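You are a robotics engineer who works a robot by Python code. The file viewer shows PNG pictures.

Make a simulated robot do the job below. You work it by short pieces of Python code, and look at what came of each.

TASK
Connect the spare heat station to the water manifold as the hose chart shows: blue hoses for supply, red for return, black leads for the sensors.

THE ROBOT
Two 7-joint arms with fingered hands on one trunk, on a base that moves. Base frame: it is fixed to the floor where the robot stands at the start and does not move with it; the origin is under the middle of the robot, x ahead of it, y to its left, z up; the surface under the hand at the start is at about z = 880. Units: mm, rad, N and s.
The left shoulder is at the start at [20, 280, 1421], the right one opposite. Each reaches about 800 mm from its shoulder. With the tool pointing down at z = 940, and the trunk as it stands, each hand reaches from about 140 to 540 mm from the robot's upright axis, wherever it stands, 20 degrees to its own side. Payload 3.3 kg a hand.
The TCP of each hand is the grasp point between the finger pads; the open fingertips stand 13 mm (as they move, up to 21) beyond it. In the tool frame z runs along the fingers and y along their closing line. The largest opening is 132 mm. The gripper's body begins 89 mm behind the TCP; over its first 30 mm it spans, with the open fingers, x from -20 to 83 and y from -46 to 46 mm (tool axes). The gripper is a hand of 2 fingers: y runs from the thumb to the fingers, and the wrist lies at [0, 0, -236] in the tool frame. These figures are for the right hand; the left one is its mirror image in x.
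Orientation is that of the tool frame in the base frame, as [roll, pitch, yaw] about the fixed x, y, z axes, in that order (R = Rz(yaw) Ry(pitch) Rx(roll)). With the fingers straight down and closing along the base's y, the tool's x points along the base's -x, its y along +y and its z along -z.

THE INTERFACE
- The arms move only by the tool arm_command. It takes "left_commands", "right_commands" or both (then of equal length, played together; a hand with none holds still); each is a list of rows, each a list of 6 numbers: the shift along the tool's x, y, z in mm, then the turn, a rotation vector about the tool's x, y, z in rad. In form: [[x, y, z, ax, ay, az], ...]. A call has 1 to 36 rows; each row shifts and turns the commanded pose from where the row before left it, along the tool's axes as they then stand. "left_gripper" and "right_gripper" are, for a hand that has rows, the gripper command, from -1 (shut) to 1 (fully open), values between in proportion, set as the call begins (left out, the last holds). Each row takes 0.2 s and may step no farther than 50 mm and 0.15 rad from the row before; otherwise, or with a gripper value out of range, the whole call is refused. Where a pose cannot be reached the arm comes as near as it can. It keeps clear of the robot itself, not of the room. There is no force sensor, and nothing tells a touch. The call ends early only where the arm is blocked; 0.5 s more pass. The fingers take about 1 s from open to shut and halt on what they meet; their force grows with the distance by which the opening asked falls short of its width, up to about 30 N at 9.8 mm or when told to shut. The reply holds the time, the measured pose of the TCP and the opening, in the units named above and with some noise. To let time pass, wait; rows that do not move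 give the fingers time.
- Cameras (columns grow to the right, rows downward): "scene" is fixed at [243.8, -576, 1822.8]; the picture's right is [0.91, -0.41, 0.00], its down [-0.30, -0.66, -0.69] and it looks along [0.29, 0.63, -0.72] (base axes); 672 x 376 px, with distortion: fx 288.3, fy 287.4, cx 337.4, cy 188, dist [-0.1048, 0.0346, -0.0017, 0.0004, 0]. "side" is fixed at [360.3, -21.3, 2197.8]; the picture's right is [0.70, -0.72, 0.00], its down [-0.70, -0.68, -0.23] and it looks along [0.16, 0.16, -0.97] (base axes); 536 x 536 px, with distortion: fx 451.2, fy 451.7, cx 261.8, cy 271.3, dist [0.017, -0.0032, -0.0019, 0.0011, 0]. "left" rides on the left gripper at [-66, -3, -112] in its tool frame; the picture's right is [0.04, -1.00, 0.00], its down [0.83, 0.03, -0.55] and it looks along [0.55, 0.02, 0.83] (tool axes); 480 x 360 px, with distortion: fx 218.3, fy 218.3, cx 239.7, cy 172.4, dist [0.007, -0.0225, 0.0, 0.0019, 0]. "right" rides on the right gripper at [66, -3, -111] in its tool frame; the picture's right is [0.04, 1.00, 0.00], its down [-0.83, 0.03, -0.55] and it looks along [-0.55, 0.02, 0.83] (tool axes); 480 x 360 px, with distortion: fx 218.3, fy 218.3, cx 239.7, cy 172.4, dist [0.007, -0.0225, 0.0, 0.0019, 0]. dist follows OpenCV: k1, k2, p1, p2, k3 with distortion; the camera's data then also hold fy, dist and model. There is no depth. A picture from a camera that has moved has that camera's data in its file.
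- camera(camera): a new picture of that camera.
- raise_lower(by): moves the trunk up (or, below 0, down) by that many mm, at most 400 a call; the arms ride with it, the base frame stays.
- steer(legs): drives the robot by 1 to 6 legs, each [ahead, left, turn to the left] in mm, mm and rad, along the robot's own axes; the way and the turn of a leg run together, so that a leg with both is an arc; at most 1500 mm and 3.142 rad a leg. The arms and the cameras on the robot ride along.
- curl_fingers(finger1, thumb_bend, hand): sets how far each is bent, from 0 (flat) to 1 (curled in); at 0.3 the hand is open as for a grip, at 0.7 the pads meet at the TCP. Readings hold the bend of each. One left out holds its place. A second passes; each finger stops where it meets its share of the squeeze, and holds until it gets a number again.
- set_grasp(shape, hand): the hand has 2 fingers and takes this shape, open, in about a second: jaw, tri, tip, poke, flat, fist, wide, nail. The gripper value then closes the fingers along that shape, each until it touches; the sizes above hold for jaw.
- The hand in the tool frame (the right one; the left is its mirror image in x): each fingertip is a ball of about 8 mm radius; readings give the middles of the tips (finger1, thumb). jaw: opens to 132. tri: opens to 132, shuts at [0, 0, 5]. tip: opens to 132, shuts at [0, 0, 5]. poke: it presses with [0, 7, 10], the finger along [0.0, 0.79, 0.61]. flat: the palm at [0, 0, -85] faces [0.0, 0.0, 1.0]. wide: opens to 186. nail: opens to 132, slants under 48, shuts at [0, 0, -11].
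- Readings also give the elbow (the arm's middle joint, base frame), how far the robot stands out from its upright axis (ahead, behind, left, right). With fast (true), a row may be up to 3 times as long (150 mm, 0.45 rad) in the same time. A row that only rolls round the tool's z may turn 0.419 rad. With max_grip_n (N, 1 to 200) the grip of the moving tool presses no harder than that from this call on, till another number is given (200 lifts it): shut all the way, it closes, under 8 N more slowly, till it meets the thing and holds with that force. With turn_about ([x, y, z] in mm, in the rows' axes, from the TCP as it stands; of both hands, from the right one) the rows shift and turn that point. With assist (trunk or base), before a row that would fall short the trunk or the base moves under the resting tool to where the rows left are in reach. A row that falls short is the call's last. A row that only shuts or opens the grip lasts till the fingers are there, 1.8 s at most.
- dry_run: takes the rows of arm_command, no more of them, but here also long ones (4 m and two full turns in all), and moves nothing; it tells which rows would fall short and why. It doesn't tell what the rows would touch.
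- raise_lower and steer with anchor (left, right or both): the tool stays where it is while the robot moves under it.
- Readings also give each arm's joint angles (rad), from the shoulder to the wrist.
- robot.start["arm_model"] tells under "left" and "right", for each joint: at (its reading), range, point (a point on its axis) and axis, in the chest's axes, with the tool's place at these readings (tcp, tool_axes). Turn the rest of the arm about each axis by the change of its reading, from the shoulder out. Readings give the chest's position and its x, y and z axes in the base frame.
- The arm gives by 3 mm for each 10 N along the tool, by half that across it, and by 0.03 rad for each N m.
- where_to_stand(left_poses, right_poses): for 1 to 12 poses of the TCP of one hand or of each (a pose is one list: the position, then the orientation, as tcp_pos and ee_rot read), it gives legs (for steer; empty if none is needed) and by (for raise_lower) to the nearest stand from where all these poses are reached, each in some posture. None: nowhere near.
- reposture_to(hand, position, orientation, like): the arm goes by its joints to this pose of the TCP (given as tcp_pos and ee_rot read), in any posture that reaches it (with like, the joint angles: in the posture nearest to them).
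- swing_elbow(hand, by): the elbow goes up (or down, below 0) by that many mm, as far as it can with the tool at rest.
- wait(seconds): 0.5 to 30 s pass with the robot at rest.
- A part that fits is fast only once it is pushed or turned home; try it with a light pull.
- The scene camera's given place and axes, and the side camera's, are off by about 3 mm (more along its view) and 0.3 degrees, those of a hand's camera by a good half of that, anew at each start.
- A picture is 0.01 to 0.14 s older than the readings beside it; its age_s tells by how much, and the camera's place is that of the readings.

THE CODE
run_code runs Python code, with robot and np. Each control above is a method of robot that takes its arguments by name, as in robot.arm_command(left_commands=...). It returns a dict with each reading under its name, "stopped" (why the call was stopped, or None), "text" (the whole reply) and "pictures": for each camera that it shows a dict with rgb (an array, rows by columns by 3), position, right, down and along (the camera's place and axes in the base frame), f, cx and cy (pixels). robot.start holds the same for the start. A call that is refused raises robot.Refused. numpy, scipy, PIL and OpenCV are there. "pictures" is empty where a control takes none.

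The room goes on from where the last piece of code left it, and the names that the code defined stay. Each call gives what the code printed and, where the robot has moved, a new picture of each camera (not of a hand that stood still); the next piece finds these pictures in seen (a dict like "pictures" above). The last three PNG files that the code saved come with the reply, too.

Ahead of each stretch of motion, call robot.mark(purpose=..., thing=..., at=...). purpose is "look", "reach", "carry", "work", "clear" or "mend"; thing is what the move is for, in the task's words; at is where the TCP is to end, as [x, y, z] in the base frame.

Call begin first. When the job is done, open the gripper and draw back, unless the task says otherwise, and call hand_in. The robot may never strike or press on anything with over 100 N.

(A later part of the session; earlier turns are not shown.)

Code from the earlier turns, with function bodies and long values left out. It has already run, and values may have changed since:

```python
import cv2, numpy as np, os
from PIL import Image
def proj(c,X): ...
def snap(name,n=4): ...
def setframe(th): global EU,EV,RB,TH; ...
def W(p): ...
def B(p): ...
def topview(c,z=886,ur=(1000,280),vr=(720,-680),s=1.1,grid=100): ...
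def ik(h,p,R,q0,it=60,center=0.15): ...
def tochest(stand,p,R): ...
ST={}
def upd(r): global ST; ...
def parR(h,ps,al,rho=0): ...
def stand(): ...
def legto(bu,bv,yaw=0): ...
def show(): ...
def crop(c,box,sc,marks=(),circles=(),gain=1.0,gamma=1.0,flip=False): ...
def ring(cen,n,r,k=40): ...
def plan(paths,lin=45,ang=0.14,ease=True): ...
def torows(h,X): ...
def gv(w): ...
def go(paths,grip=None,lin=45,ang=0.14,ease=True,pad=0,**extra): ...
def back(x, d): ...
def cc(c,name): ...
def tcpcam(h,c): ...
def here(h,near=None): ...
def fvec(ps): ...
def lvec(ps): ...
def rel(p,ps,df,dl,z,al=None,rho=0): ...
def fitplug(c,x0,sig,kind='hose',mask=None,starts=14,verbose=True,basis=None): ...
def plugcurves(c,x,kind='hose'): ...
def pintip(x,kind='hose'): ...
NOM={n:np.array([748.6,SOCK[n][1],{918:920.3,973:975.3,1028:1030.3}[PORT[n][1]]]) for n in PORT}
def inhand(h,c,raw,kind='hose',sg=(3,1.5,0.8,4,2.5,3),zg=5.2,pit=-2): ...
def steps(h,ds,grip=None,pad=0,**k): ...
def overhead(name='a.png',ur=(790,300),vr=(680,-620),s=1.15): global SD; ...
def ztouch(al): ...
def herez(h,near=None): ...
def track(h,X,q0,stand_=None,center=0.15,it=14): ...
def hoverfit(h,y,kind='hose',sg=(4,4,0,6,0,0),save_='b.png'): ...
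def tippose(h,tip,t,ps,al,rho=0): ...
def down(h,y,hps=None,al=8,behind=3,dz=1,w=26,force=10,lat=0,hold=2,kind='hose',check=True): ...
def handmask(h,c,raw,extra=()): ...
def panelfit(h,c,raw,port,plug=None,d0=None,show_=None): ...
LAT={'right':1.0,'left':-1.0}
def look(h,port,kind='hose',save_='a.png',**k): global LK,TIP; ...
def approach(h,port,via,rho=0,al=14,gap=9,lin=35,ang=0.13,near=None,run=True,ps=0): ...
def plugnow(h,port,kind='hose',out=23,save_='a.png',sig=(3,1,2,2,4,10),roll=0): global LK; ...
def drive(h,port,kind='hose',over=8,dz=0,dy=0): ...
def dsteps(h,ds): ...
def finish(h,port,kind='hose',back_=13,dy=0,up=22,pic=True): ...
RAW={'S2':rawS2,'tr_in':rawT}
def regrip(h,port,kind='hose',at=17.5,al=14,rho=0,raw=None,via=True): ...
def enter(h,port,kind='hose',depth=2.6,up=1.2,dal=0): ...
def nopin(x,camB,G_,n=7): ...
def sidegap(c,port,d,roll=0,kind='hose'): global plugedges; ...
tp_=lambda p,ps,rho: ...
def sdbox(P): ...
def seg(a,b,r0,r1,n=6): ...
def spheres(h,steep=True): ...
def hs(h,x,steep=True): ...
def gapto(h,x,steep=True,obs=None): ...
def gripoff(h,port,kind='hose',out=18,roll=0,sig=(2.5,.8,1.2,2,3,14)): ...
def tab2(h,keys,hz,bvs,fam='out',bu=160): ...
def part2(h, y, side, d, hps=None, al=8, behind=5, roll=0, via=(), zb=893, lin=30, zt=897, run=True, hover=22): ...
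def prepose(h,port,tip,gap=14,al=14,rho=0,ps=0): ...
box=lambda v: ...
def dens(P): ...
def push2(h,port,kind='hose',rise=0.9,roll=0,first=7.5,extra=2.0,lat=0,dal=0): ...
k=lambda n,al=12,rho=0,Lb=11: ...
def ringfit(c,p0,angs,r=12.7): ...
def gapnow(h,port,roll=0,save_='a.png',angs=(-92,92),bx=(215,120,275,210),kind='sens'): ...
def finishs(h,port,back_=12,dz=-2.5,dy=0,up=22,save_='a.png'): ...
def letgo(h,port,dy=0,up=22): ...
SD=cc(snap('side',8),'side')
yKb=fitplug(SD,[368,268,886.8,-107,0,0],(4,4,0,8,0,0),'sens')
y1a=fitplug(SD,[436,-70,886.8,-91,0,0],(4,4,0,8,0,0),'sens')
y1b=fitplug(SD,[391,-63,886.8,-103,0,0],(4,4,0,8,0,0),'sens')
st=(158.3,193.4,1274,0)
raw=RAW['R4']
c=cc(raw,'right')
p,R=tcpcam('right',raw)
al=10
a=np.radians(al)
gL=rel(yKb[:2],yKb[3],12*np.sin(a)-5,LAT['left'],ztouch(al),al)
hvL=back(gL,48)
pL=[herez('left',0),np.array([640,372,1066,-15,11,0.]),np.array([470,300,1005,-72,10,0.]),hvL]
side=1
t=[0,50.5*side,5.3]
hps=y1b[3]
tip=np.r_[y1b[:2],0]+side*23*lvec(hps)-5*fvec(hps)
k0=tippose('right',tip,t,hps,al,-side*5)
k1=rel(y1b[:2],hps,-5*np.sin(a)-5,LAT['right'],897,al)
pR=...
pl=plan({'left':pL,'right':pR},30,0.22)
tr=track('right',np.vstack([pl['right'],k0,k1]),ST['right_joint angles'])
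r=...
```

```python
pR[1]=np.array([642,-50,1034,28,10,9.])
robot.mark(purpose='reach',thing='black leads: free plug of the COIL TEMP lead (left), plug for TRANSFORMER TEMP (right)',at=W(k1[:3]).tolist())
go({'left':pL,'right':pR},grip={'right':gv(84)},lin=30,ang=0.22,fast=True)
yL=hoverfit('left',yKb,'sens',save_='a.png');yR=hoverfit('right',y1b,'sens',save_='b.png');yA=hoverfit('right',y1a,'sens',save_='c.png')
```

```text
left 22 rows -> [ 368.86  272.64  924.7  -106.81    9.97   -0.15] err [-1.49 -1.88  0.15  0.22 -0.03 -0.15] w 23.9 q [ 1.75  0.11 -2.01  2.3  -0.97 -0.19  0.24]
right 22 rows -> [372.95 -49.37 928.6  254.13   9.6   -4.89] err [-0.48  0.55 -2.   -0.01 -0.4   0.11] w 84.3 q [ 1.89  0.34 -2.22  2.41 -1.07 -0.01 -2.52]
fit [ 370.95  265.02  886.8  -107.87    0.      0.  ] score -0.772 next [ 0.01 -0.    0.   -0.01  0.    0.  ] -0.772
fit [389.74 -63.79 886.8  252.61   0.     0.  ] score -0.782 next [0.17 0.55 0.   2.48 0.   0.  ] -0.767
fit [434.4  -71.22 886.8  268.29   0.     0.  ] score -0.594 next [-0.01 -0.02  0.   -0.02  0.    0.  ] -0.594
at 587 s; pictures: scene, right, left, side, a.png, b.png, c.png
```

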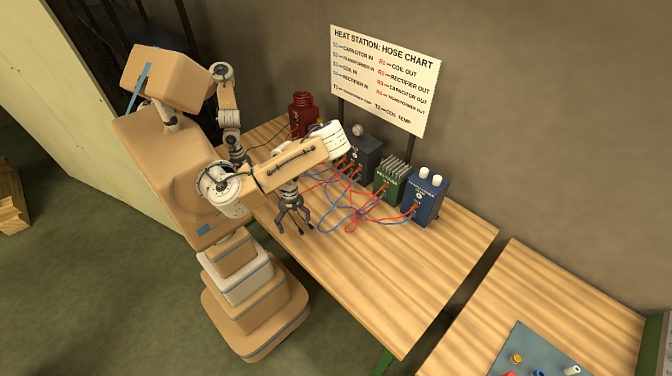

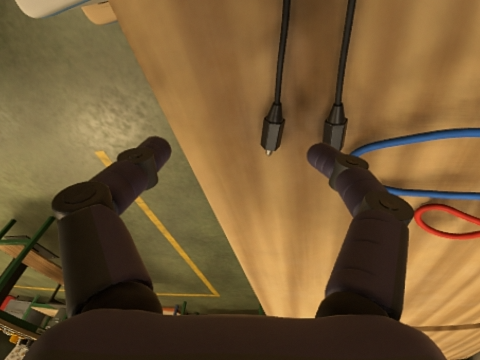

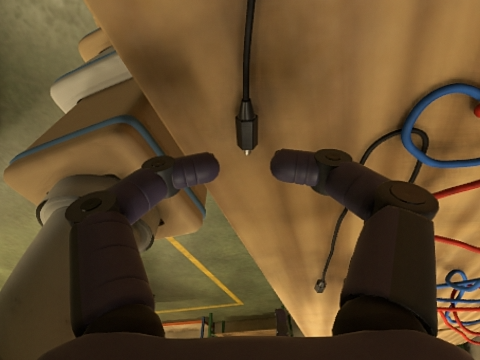

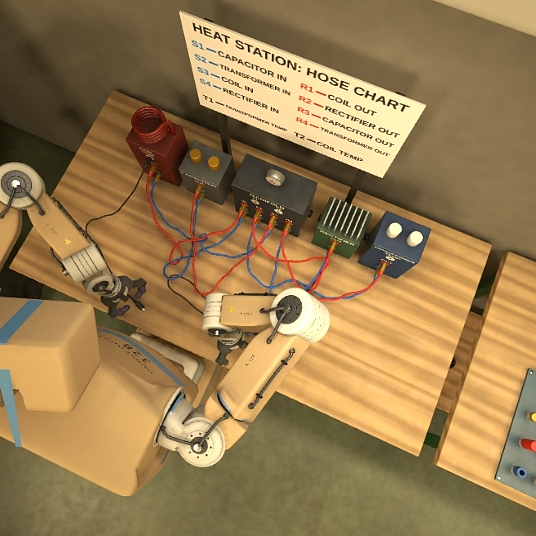

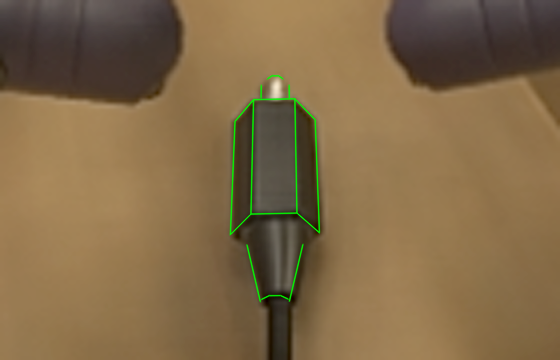

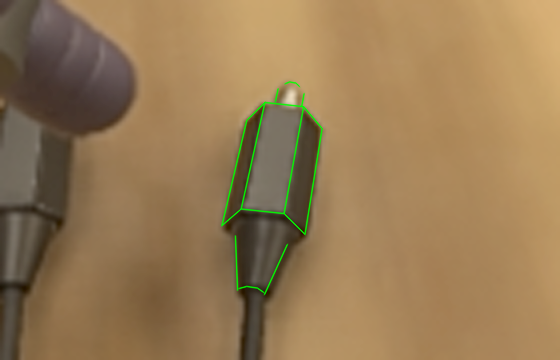

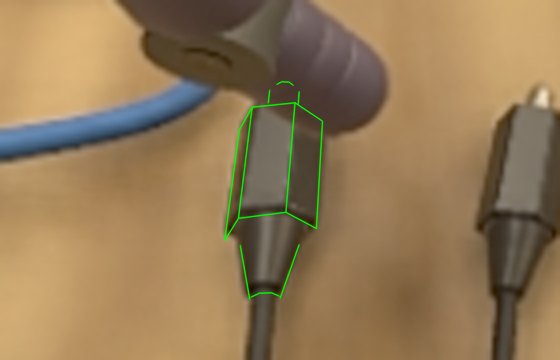

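```python
hps=yR[3]
gL=rel(yL[:2],yL[3],12*np.sin(a)-6,LAT['left'],ztouch(al),al)
tip=np.r_[yR[:2],0]+side*22*lvec(hps)-5*fvec(hps);tip[2]=893
k0=tippose('right',tip,t,hps,al,-side*5);k1=rel(yR[:2],hps,-5*np.sin(a)-5,LAT['right']-2,897,al)
go({'left':[herez('left',gL[3]),back(gL,12),gL],'right':[herez('right',hps),k0]},lin=20)
pl=plan({'right':[herez('right',hps),k1]},14)['right'];rows=torows('right',pl)+[[0.]*6]
upd(robot.arm_command(right_commands=rows,left_commands=[[0.]*6]*len(rows),left_gripper=-1,max_grip_n=10))
print(herez('right',hps),ST['left_grip_width'],ST['left_fingertips'],ST['right_grip_width'])
yR=hoverfit('right',yR,'sens',save_='b.png')
```

```text
left 4 rows -> [ 368.2   268.52  878.   -107.81   10.08    0.03] err [-3.   -0.54  0.72  0.06  0.08  0.03] w 24.1 q [ 1.6   0.08 -2.1   2.19 -0.93 -0.3   0.1 ]
right 4 rows -> [366.58 -49.6  900.9  252.52  10.01  -5.34] err [ 1.65  0.21 -1.7  -0.08  0.01 -0.34] w 84.3 q [ 1.75  0.34 -2.22  2.35 -1.11 -0.1  -2.52]
[390.44 -59.85 899.48 252.51  10.46   0.08] 13.5 [[-0.6, 12.8, -11.7], [0.7, -14.4, -11.6]] 84.4
fit [390.41 -63.72 886.8  253.77   0.     0.  ] score -0.754 next [-0.01 -0.    0.   -0.05  0.    0.  ] -0.754
at 590 s; pictures: scene, right, left, side, b.png
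```

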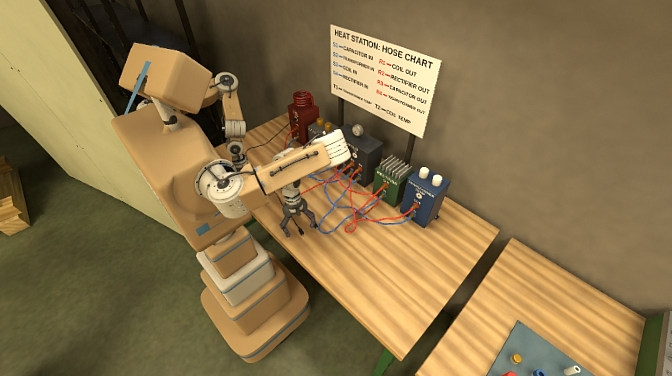

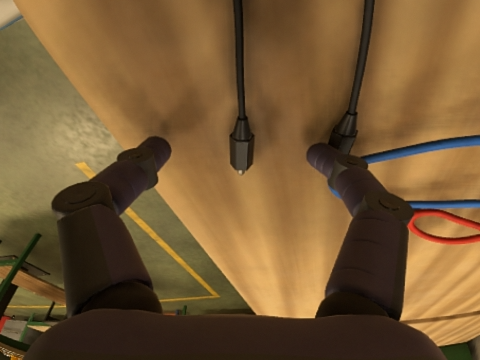

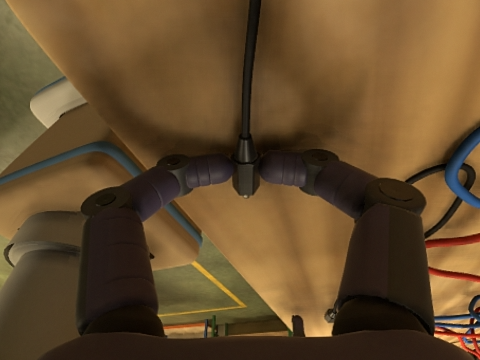

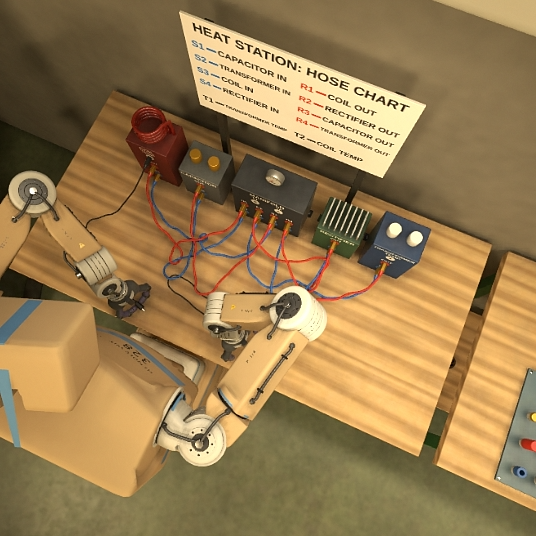

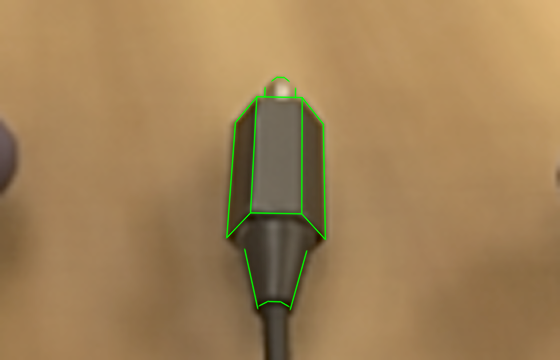

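```python
down('right',yR,al=10,behind=6,dz=0,lat=LAT['right'],kind='sens',check=False)
def ups(h,dz):
    x=here(h);X=[x]
    for z in dz: X.append(X[-1]+[0,0,z,0,0,0])
    return torows(h,np.array(X))
def held(h,kind='sens',save_='a.png',pit=-5):
    raw=snap(h,4);c=cc(raw,h);y2=inhand(h,c,raw,kind,sg=(4,1.5,2,4,4,12),zg=6.5,pit=pit)
    p,R=tcpcam(h,raw);f=B(R[:,0])*(1 if h=='left' else -1);z=B(R[:,2]);M=np.array([f,np.cross(-z,f),-z]).T
    print(ST[h+'_fingertips'],ST[h+'_grip_width'])
    Image.fromarray(crop(c,(185,110,315,215),5,[],plugcurves(c,y2,kind),gamma=0.7,flip=True)).save(save_);return M.T@(pintip(y2,kind)-B(p))
robot.mark(purpose='carry',thing='black leads to T2 (left hand) and TRANSFORMER TEMP (right hand)',at=W(NOM['T2']-[20,0,0]).tolist())
dz=(1,1,2,8,12)
upd(robot.arm_command(left_commands=ups('left',dz),right_commands=ups('right',dz),max_grip_n=30))
TL=held('left',save_='a.png');TR=held('right',save_='b.png')
```

```text
down [392.67 -58.95 875.39 253.96   9.87   0.09] err [ 0.21  1.29 -1.89  0.19 -0.13  0.09] [[0.4, 14.1, -13.5], [0.6, -17.9, -14.0]]
shut w 13.9 [[-0.2, 10.7, -13.6], [0.4, -15.8, -13.2]] t 592.4
fit [ 369.83  267.66  908.65 -109.36    4.72    0.18] score -0.780 next [ 0.07  0.21  0.21  0.06 -0.    0.4 ] -0.779
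 in hand (fwd,left,up) [2.6  1.47 7.32] yaw/pitch/roll [-1.21 -5.3  -0.29] tip [24.25  1.01  5.31]
[[0.1, 11.1, -12.0], [0.7, -13.1, -11.8]] 6.9
fit [ 389.52  -60.8   909.09 -105.59    5.86    2.26] score -0.784 next [-0.13 -0.47 -0.51 -0.03  0.38  0.02] -0.782
 in hand (fwd,left,up) [ 4.67 -1.6   9.1 ] yaw/pitch/roll [ 0.66 -3.92  2.23] tip [26.37 -1.35  7.61]
[[-0.3, 10.9, -12.4], [-0.4, -13.2, -11.7]] 7.4
at 594 s; pictures: scene, right, left, side, a.png, b.png
```

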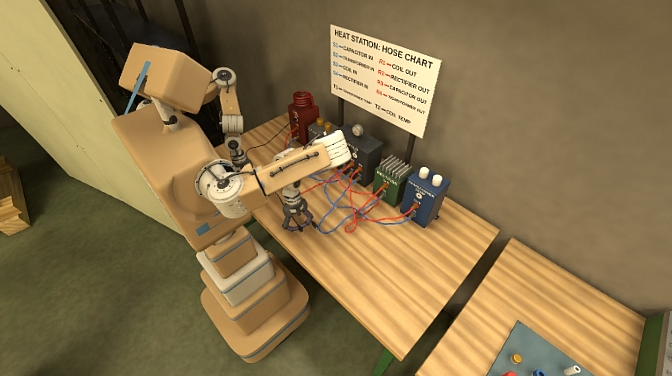

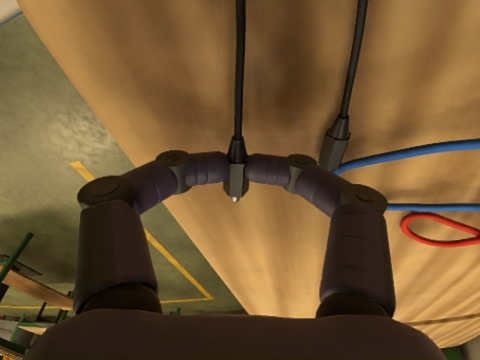

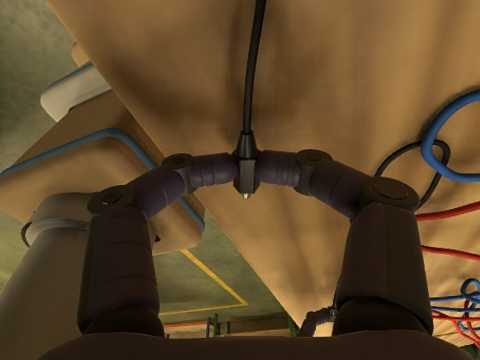

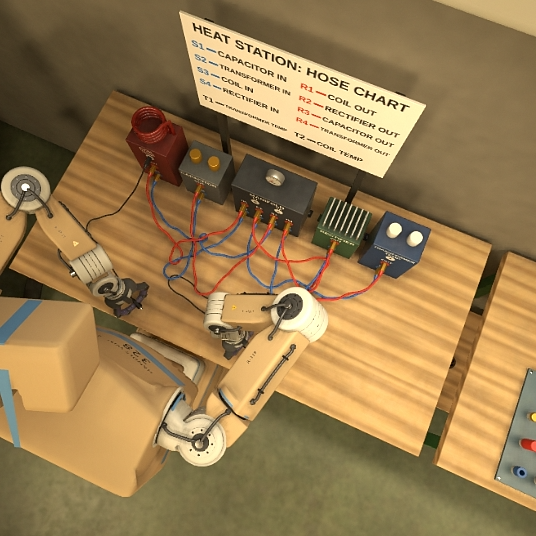

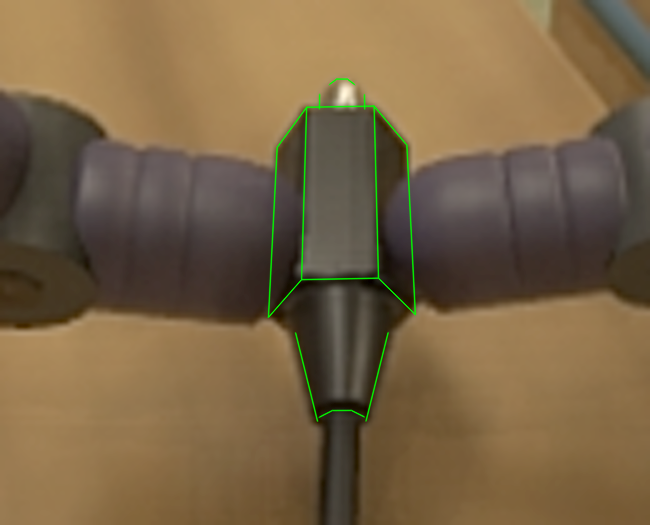

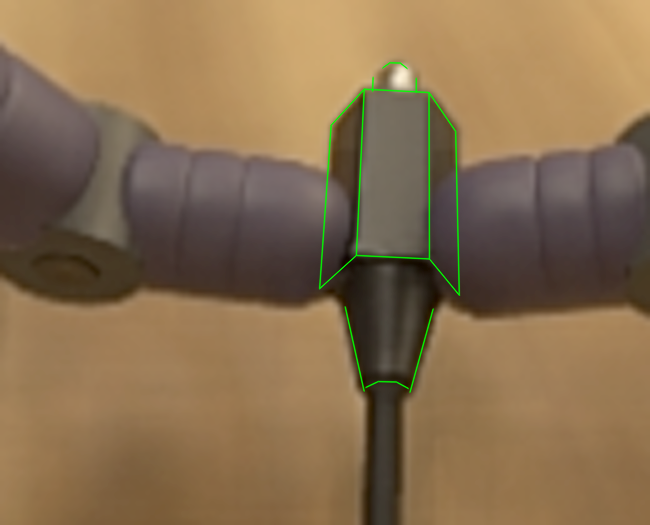

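```python
pL=[herez('left',-108),np.array([420,280,980,-80,10,0.]),np.array([545,305,1062,-12,12,0.])]
pR=[herez('right',254),np.array([410,-60,965,215,10,0.]),np.array([440,-60,1005,110,10,0.]),np.array([450,-50,1010,5,11,0.])]
pl=plan({'left':pL,'right':pR},30,0.22)
tr=track('right',pl['right'],ST['right_joint angles'])
for x,(e,mg,q) in list(zip(pl['right'],tr))[::3]: print(x.round(0),round(e,1),round(mg,2),q.round(2))
r=robot.dry_run(left_commands=torows('left',pl['left']),right_commands=torows('right',pl['right']));print(r['text'][:300])
if 'every row' in r['text']:
    go({'left':pL,'right':pR},lin=30,ang=0.22,fast=True)
    overhead('a.png')
```

```text
[392. -58. 899. 254.  10.   0.] 0.0 0.21 [ 1.73  0.35 -2.19  2.31 -1.19 -0.17 -2.55]
[406. -59. 944. 221.  10.   0.] 0.0 0.23 [ 1.85  0.48 -2.09  2.28 -1.21  0.08 -2.14]
[419. -60. 975. 184.  10.   0.] 0.0 0.25 [ 1.91  0.62 -2.04  2.24 -1.21  0.23 -1.64]
[429. -60. 991. 146.  10.   0.] 0.0 0.26 [ 1.93  0.75 -1.98  2.25 -1.21  0.25 -1.08]
[437. -58. 999. 108.  10.   0.] 0.0 0.2 [ 1.92  0.86 -1.92  2.32 -1.2   0.18 -0.44]
[ 443.  -56. 1005.   71.   10.    0.] 0.0 0.09 [ 1.93  0.88 -1.89  2.42 -1.2   0.06  0.3 ]
[ 447.  -53. 1008.   33.   11.    0.] 0.0 0.01 [ 2.    0.77 -1.94  2.51 -1.22 -0.05  1.12]
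[ 450.  -50. 1010.    5.   11.    0.] 4.4 0.0 [ 2.06  0.61 -2.01  2.51 -1.21 -0.07  1.75]
right hand would fall short: row 20 (row 20: joint 3, 4 at its end (1 is at the shoulder); short by 2.0 mm and 0.175 rad; the last pose is in reach with the trunk moved by 50.0 mm; with assist the robot looks for a place from which the rows are in reach)
left fingertips at the last pose, as now bent
at 594 s; pictures: scene, side
```

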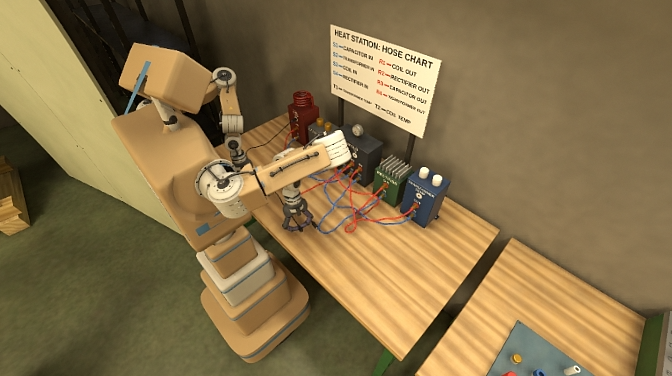

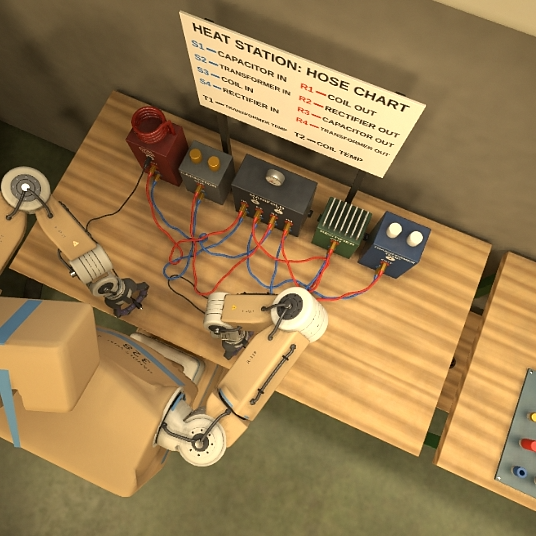

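```python
pR=[herez('right',254),np.array([408,-60,965,215,9,0.]),np.array([432,-58,1005,110,4,0.]),np.array([445,-50,1005,5,-4,0.])]
pl=plan({'left':pL,'right':pR},30,0.22)
tr=track('right',pl['right'],ST['right_joint angles'])
for x,(e,mg,q) in list(zip(pl['right'],tr))[::3]: print(x.round(0),round(e,1),round(mg,2),q.round(2))
r=robot.dry_run(left_commands=torows('left',pl['left']),right_commands=torows('right',pl['right']));print(r['text'][:300])
if 'every row' in r['text']:
    go({'left':pL,'right':pR},lin=30,ang=0.22,fast=True)
    overhead('a.png')
```

```text
[392. -58. 899. 254.  10.   0.] 0.0 0.21 [ 1.73  0.35 -2.19  2.31 -1.19 -0.17 -2.55]
[404. -59. 944. 221.   9.   0.] 0.0 0.21 [ 1.84  0.49 -2.09  2.3  -1.21  0.05 -2.13]
[415. -59. 975. 184.   7.   0.] 0.0 0.21 [ 1.92  0.63 -2.03  2.31 -1.21  0.17 -1.58]
[424. -59. 990. 146.   6.   0.] 0.0 0.17 [ 1.95  0.72 -1.98  2.34 -1.21  0.17 -0.96]
[430. -57. 998. 108.   3.   0.] 0.0 0.13 [ 1.98  0.72 -1.97  2.39 -1.21  0.13 -0.26]
[ 436.  -55. 1003.   71.    1.    0.] 0.0 0.13 [ 2.01  0.65 -1.99  2.38 -1.22  0.13  0.45]
[ 441.  -52. 1005.   33.   -2.    0.] 0.0 0.2 [ 2.03  0.6  -2.01  2.32 -1.22  0.18  1.08]
[ 445.  -50. 1005.    5.   -4.    0.] 0.0 0.25 [ 2.02  0.6  -2.01  2.25 -1.21  0.24  1.52]
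every row is in reach
left fingertips at the last pose, as now bent (base frame): [[407.0, 464.0, 1074.0], [403.0, 487.0, 1074.0]]
right fingertips at the last pose, as now bent (base frame): [[433.0, 115.0, 1019.0], [443.0, 94.0, 1019.0]]
left 21 rows -> [ 545.64  304.96 1064.    -12.09   11.75   -0.31] err [ 0.64 -0.04  2.   -0.09 -0.25 -0.31] w 6.9 q [ 2.07  0.24 -1.84  1.94 -1.24  0.18  1.49]
right 21 rows -> [ 445.52  -50.38 1006.1     5.25   -3.84    0.15] err [ 0.52 -0.38  1.1   0.25  0.16  0.15] w 6.9 q [ 2.06  0.61 -2.04  2.29 -1.19  0.24  1.53]
at 599 s; pictures: scene, right, left, side, a.png
```

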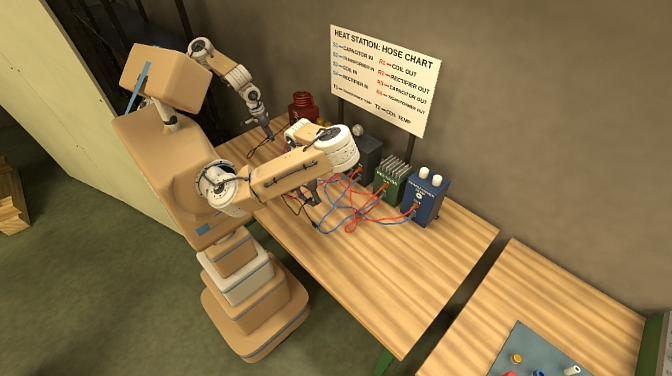

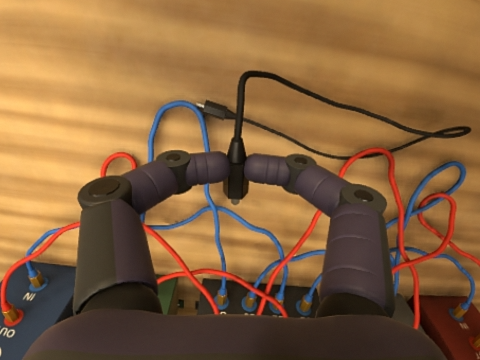

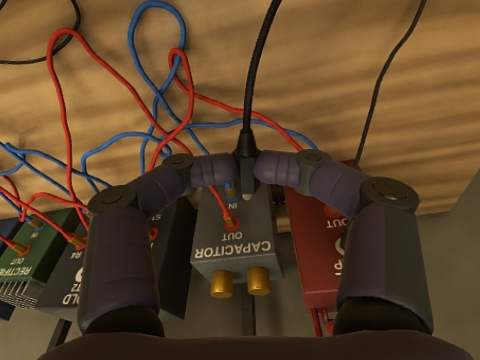

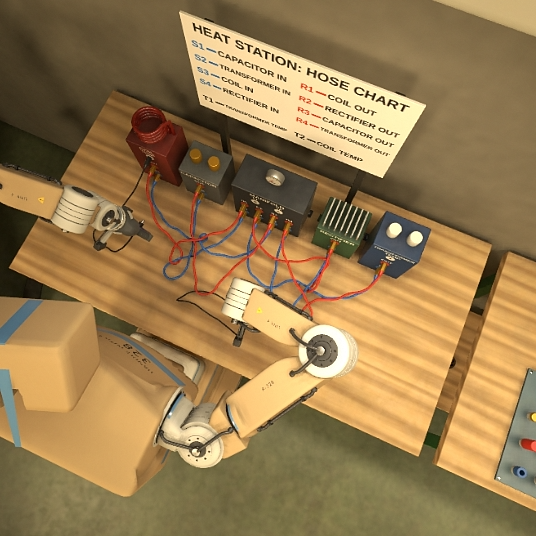

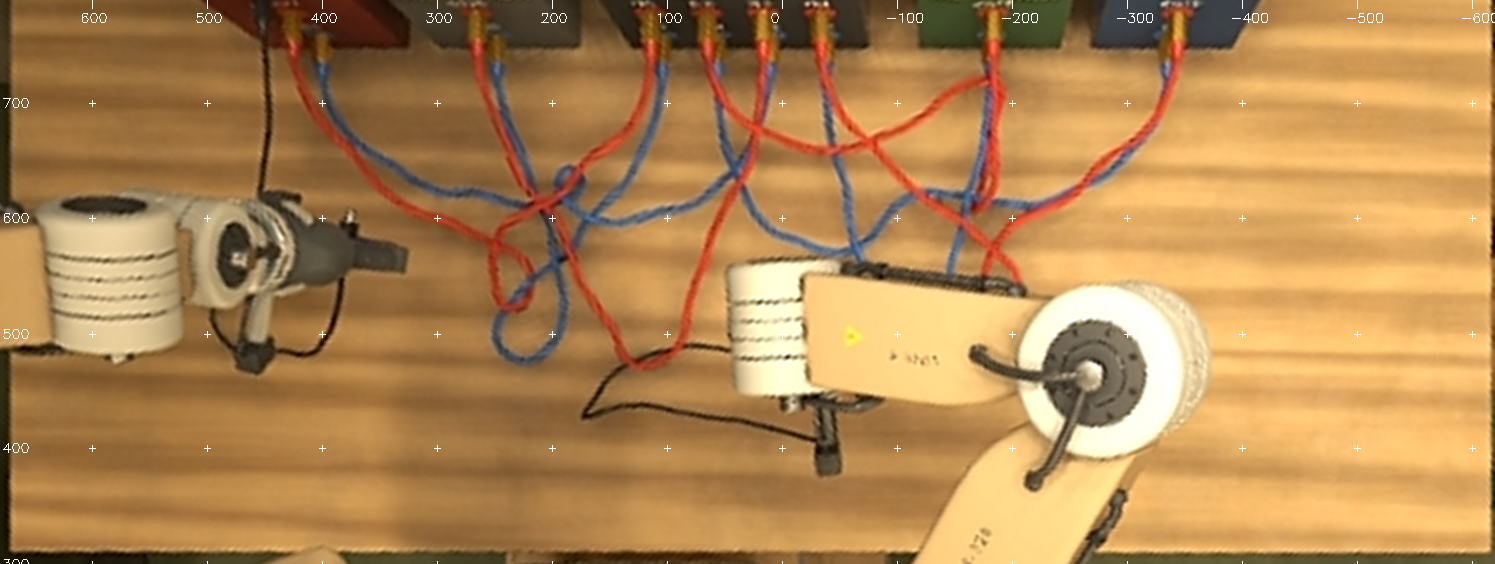

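```python
upd(robot.steer(legs=[legto(160,-170)]))
print(stand(),here('left'),here('right'),ST['left_grip_width'],ST['right_grip_width'])
overhead('a.png')
```

```text
[ 164.34 -180.04   -0.28] [ 549.79  -68.47 1064.2   -12.37   11.75   -0.27] [ 445.84 -422.34 1007.13    5.01   -3.85    0.22] 5.7 6.6
at 601 s; pictures: scene, right, left, side, a.png
```

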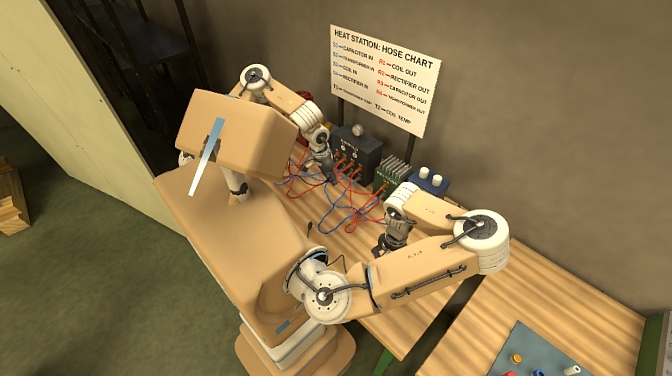

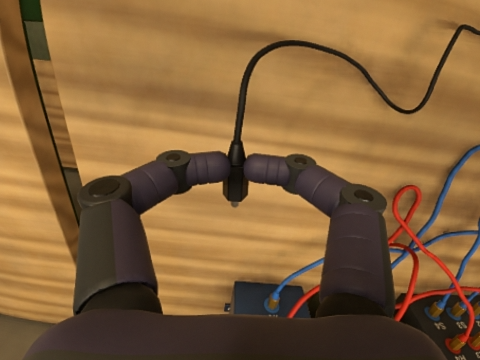

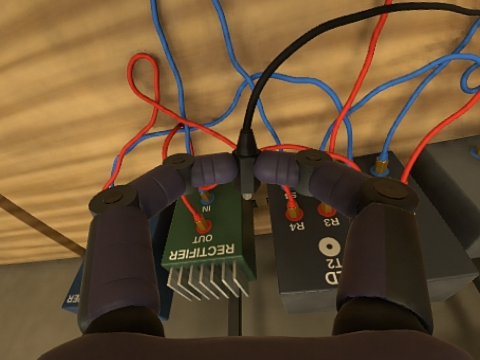

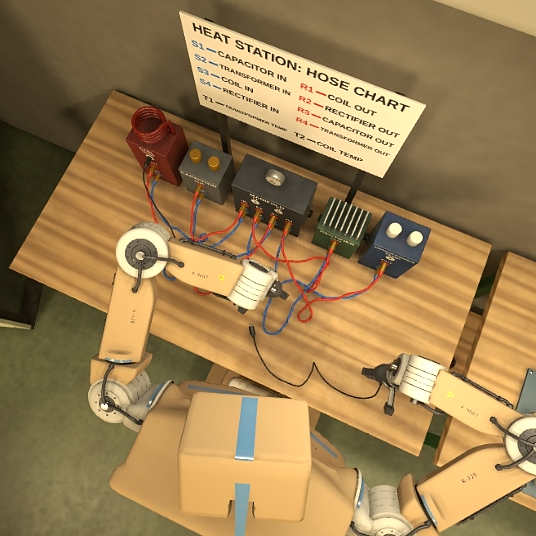

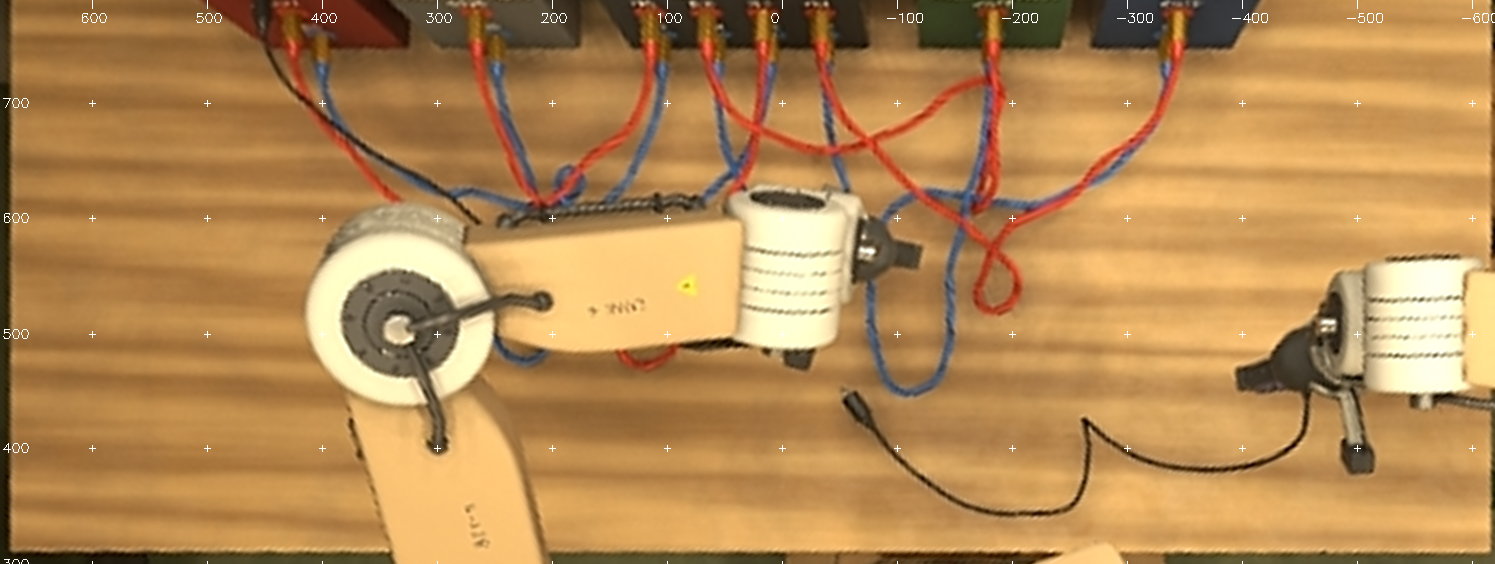

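```python
h='left';THING='black lead T2 - COIL TEMP';TIP=TL
ok=approach(h,'T2',[np.array([630,-25,1045,-3,13,0.])],near=0,al=13,rho=0,gap=5)
if ok: d=look(h,'T2','sens')
```

```text
7 rows; clearance 20; every row is in reach
left 7 rows -> [ 719.15   -5.37 1016.8    -0.14   13.18   -0.14] err [-2.28  1.9  -0.21 -0.14  0.18 -0.14] w 5.2 q [ 1.86  0.1  -2.1   1.01 -1.14  0.31  0.98]
fit [ 720.12   -4.57 1024.55   -0.59   13.45    2.03] score -0.662 next [-0.05 -0.04 -0.09  0.03  0.49 -3.04] -0.655
 in hand (fwd,left,up) [0.28 1.69 6.93] yaw/pitch/roll [-0.58  0.23  2.17] tip [22.03  1.47  7.02]
panel shift [ 3.44  0.58 -1.87] pts 153 rings 7
tip->port [10.76 -1.88 -1.17] plug yaw/pitch [-0.59 13.45]
at 605 s; pictures: scene, left, side, a.png
```

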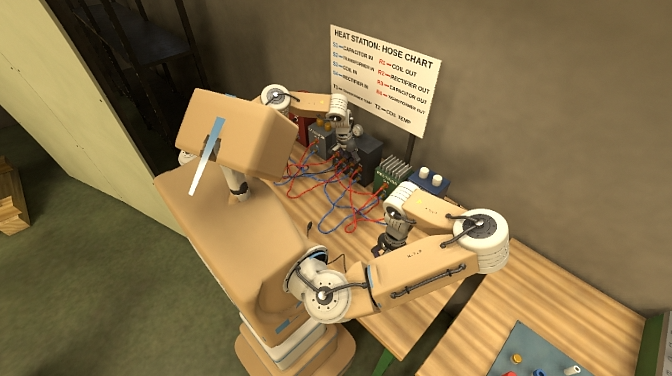

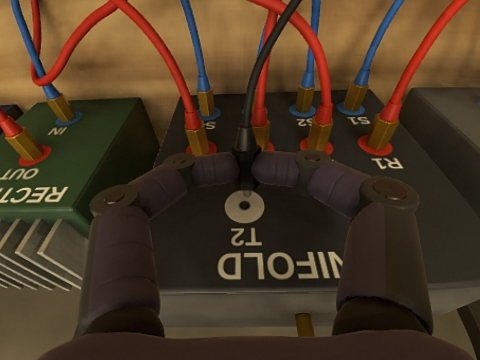

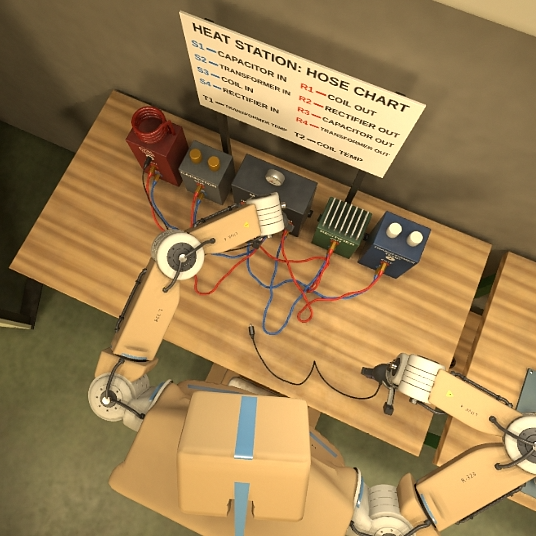

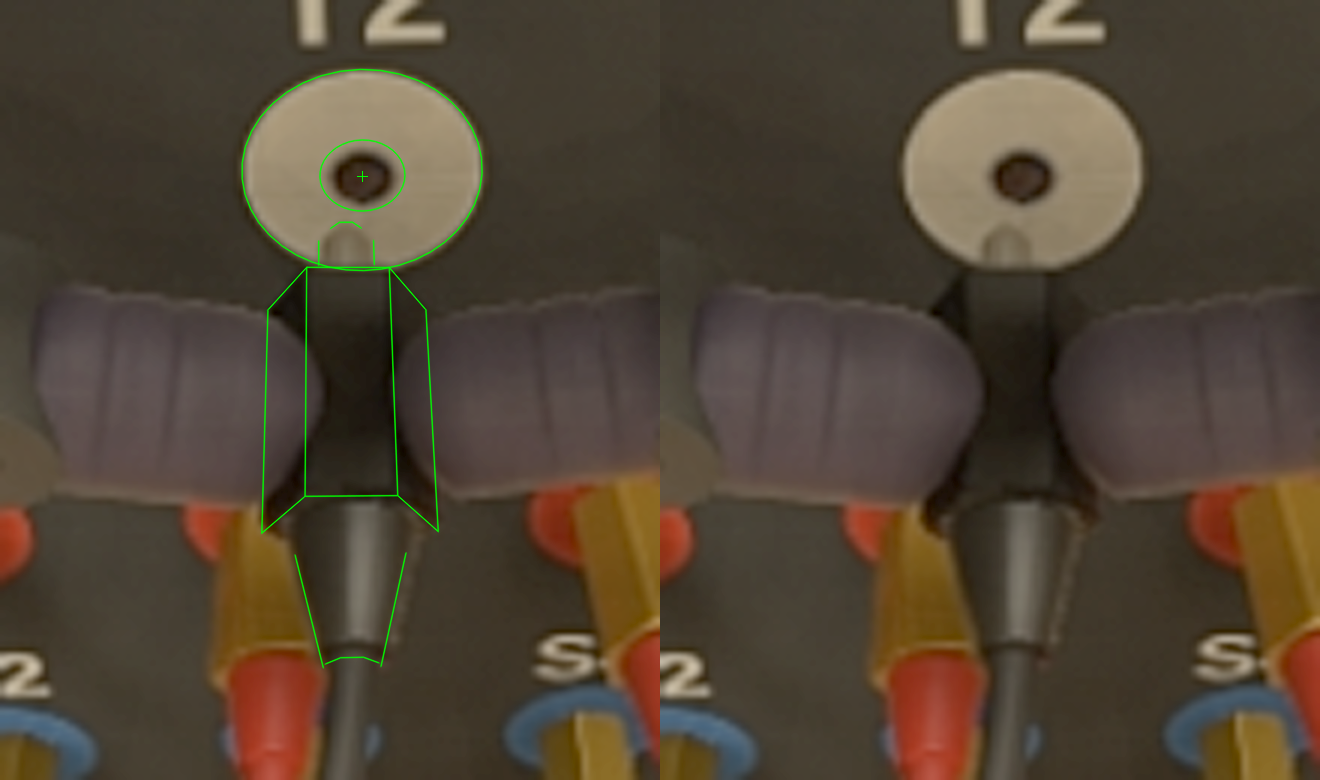

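```python
x=here(h)
if dsteps(h,[(12.7,-1.9,0,0,-3,0),(3,0,6),(12,0,1)]):
    robot.mark(purpose='work',thing='push the plug into T2',at=W(x[:3]+[20,-1.9,5]).tolist())
    steps(h,[(5.5,-1.5,-0.2,0,-2,0),(3.2,-0.35,0,0,-1,0),(2.4,0,0),(1.8,0,0.4)],max_grip_n=30)
    y=plugnow(h,'T2','sens',out=19.5,roll=0,sig=(2,1,2,2,6,6));print(ST['chest position'])
```

```text
every row is in reach
steps [ 728.91   -9.23 1016.57   -0.05    9.8     0.02] moved [ 7.51 -2.87 -1.09  0.01 -3.41  0.29] asked [12.9  -1.85  0.2   0.   -3.    0.  ] w 4.6 t 605.8
panel shift [ 2.38  0.83 -1.74] pts 162 rings 7
fit [ 730.07   -6.56 1026.45   -0.57   10.76    2.68] score -0.588 next [ 0.26  0.06 -0.21  0.2   0.3   1.04] -0.587
tip-port [ 0.45 -0.35  1.95] TCP-port [-22.07  -2.8  -11.99] w 4.6
[218.8, -110.2, 1278.4]
at 606 s; pictures: scene, left, side, a.png
```

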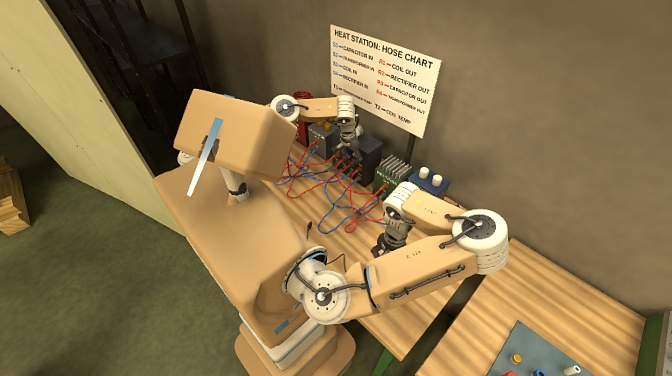

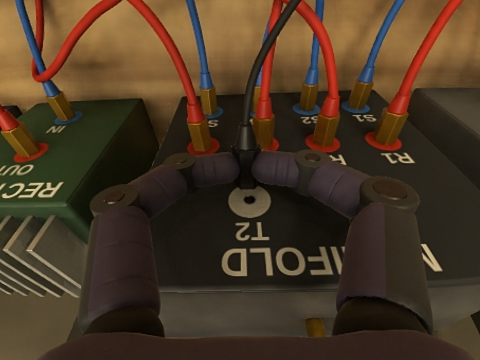

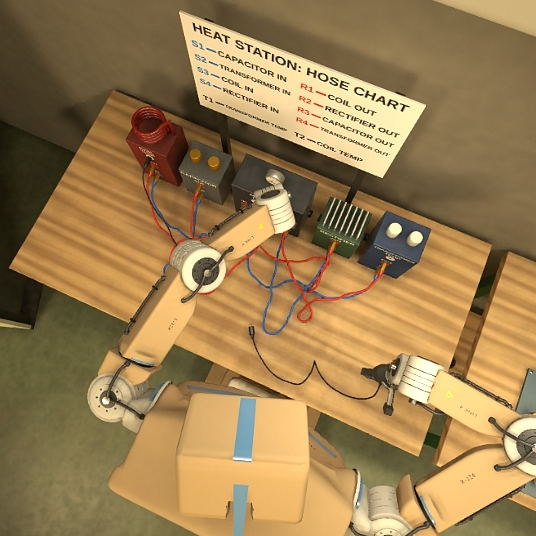

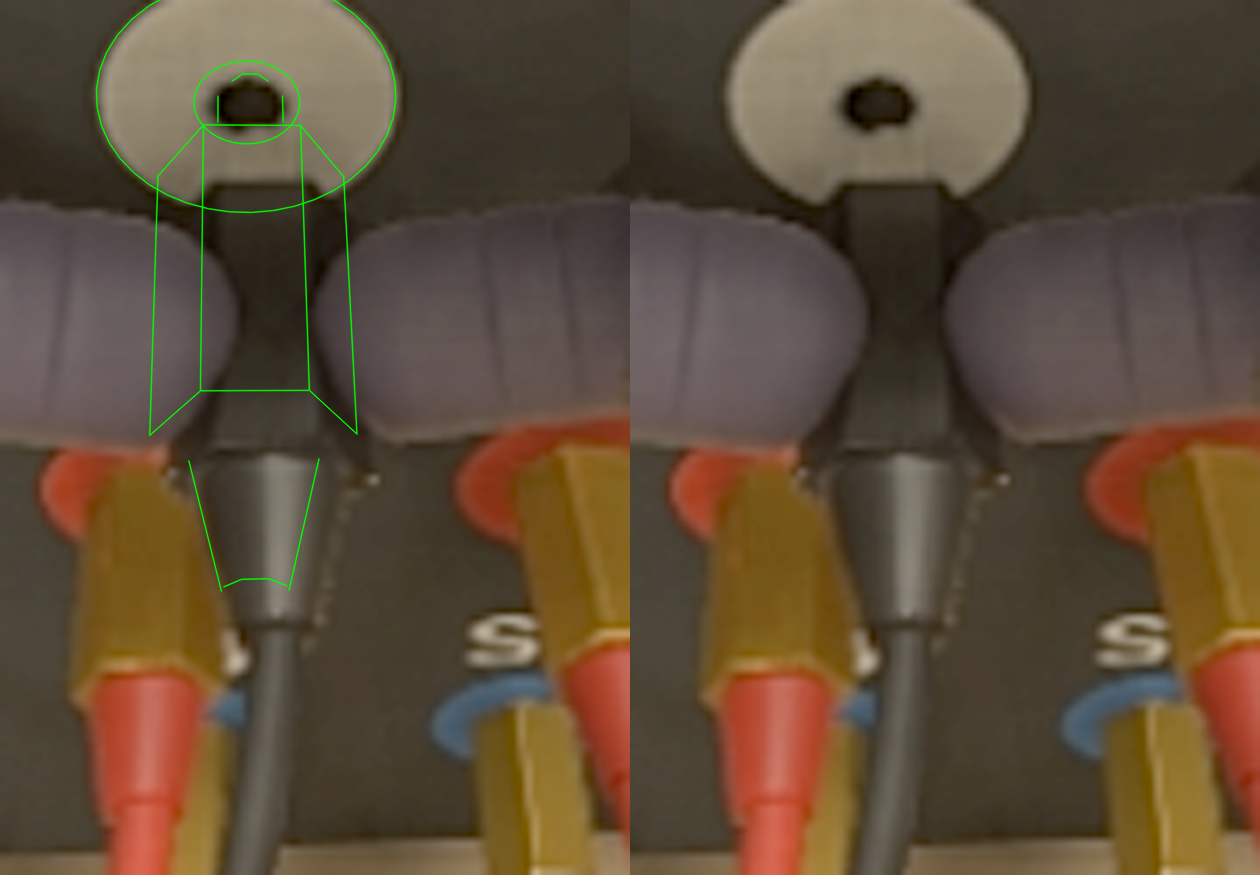

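```python
robot.mark(purpose='mend',thing='line the plug up with T2',at=W(here(h)[:3]+[-1,0.5,3]).tolist())
steps(h,[(-4,0,0.3),(-2.2,0.5,2.3)],max_grip_n=30)
raw=snap(h,8);c=cc(raw,h);pp=panelfit(h,c,raw,'T2',(NOM['T2']-[0,0,1],NOM['T2']-[55,0,3],8));m=handmask(h,c,raw)
def mask(pts): q=np.clip(pts.astype(int),0,[479,359]);return m[q[...,1],q[...,0]].astype(float)+1e-6
y=fitplug(c,np.r_[pp-[22,0,4.5],0,11,0],(1.5,1,1.5,2,4,6),'sens',mask);print(pintip(y,'sens')-pp,B(tcpcam(h,raw)[0])-pp,ST['chest position'])
bx=(215,115,280,220)
Image.fromarray(np.hstack([crop(c,bx,9,[W(pp)],plugcurves(c,y,'sens')+[ring(W(pp),EU,r_) for r_ in(3.2,12.7)],gamma=0.5,flip=True),crop(c,bx,9,gamma=0.5,flip=True)])).save('a.png')
```

```text
steps [ 726.93   -8.21 1019.26   -0.09   10.27   -0.  ] moved [-1.98  1.02  2.69 -0.04  0.47 -0.02] asked [-6.2  0.5  2.6  0.   0.   0. ] w 4.7 t 607.2
panel shift [ 2.53  0.12 -1.62] pts 163 rings 7
fit [ 729.01   -6.23 1023.41   -1.31    9.8     4.02] score -0.657 next [-0.11  0.03 -0.04 -0.11 -0.18  1.87] -0.656
[-0.7   0.41 -1.57] [-24.2   -1.07  -9.42] [221.3, -111.9, 1277.5]
at 607 s; pictures: scene, side, a.png
```

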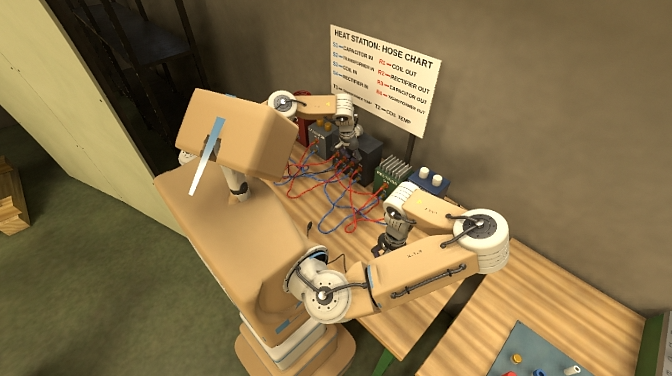

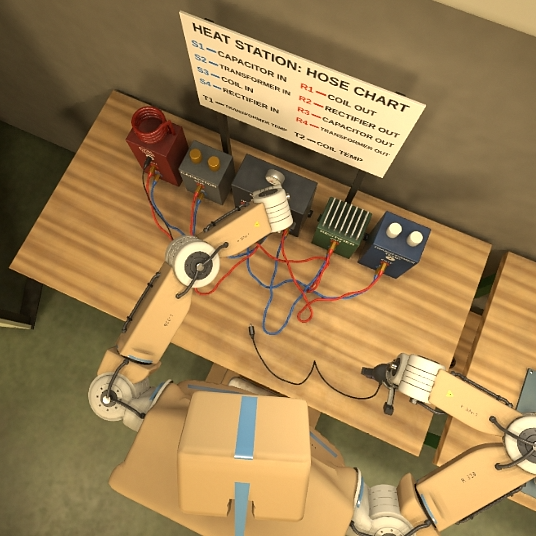

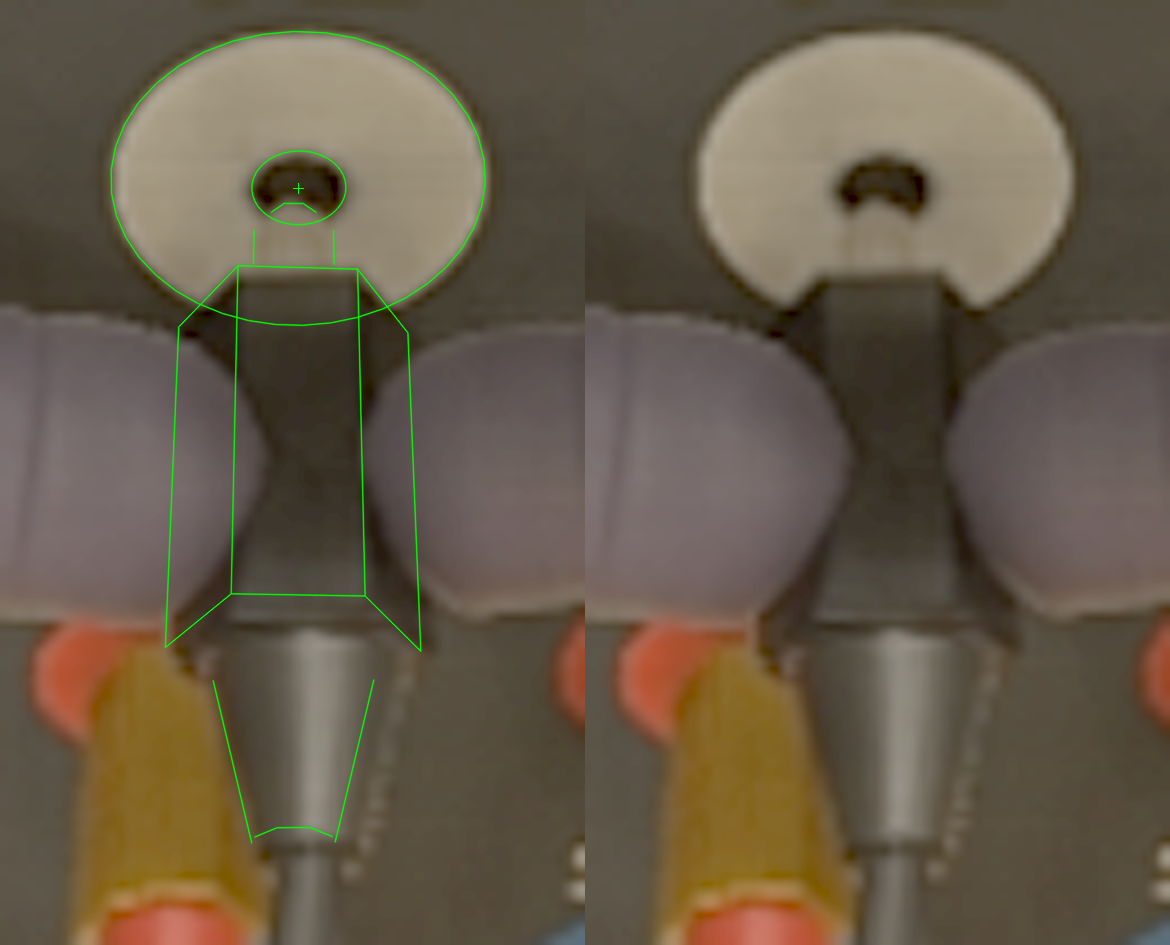

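```python
robot.mark(purpose='work',thing='push the plug into T2',at=W(here(h)[:3]+[11,0,5]).tolist())
steps(h,[(0.3,-0.2,1.0),(2.0,0,0.2),(1.8,0,0.6)],max_grip_n=30)
def shot(h,port,x0,sig=(1.5,1,1.5,2,4,6),bx=(215,115,280,220),save_='a.png'):
    raw=snap(h,8);c=cc(raw,h);pp=panelfit(h,c,raw,port,(NOM[port]-[0,0,1],NOM[port]-[55,0,3],8));m=handmask(h,c,raw)
    def mask(pts): q=np.clip(pts.astype(int),0,[479,359]);return m[q[...,1],q[...,0]].astype(float)+1e-6
    y=fitplug(c,np.r_[pp+x0[:3],x0[3:]],sig,'sens',mask);print('tip-port',pintip(y,'sens')-pp,'TCP-port',B(tcpcam(h,raw)[0])-pp,ST['chest position'],ST[h+'_grip_width'])
    Image.fromarray(np.hstack([crop(c,bx,9,[W(pp)],plugcurves(c,y,'sens')+[ring(W(pp),EU,r_) for r_ in(3.2,12.7)],gamma=0.5,flip=True),crop(c,bx,9,gamma=0.5,flip=True)])).save(save_);return y
y=shot(h,'T2',[-19.5,0,-3.3,0,10,0])
```

```text
steps [ 729.83   -6.61 1020.76   -0.16   10.      0.03] moved [ 2.9   1.59  1.5  -0.07 -0.27  0.03] asked [ 4.1 -0.2  1.8  0.   0.   0. ] w 3.7 t 608.2
panel shift [ 2.37  1.58 -2.45] pts 172 rings 7
fit [ 730.94   -5.21 1024.5    -3.29   13.67    3.1 ] score -0.672 next [ 0.2  -0.16  0.34  0.43 -2.85 -2.54] -0.659
tip-port [ 1.06 -0.75  1.79] TCP-port [-21.14  -0.94  -7.09] [221.1, -112.0, 1277.5] 3.7
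at 608 s; pictures: scene, side, a.png
```

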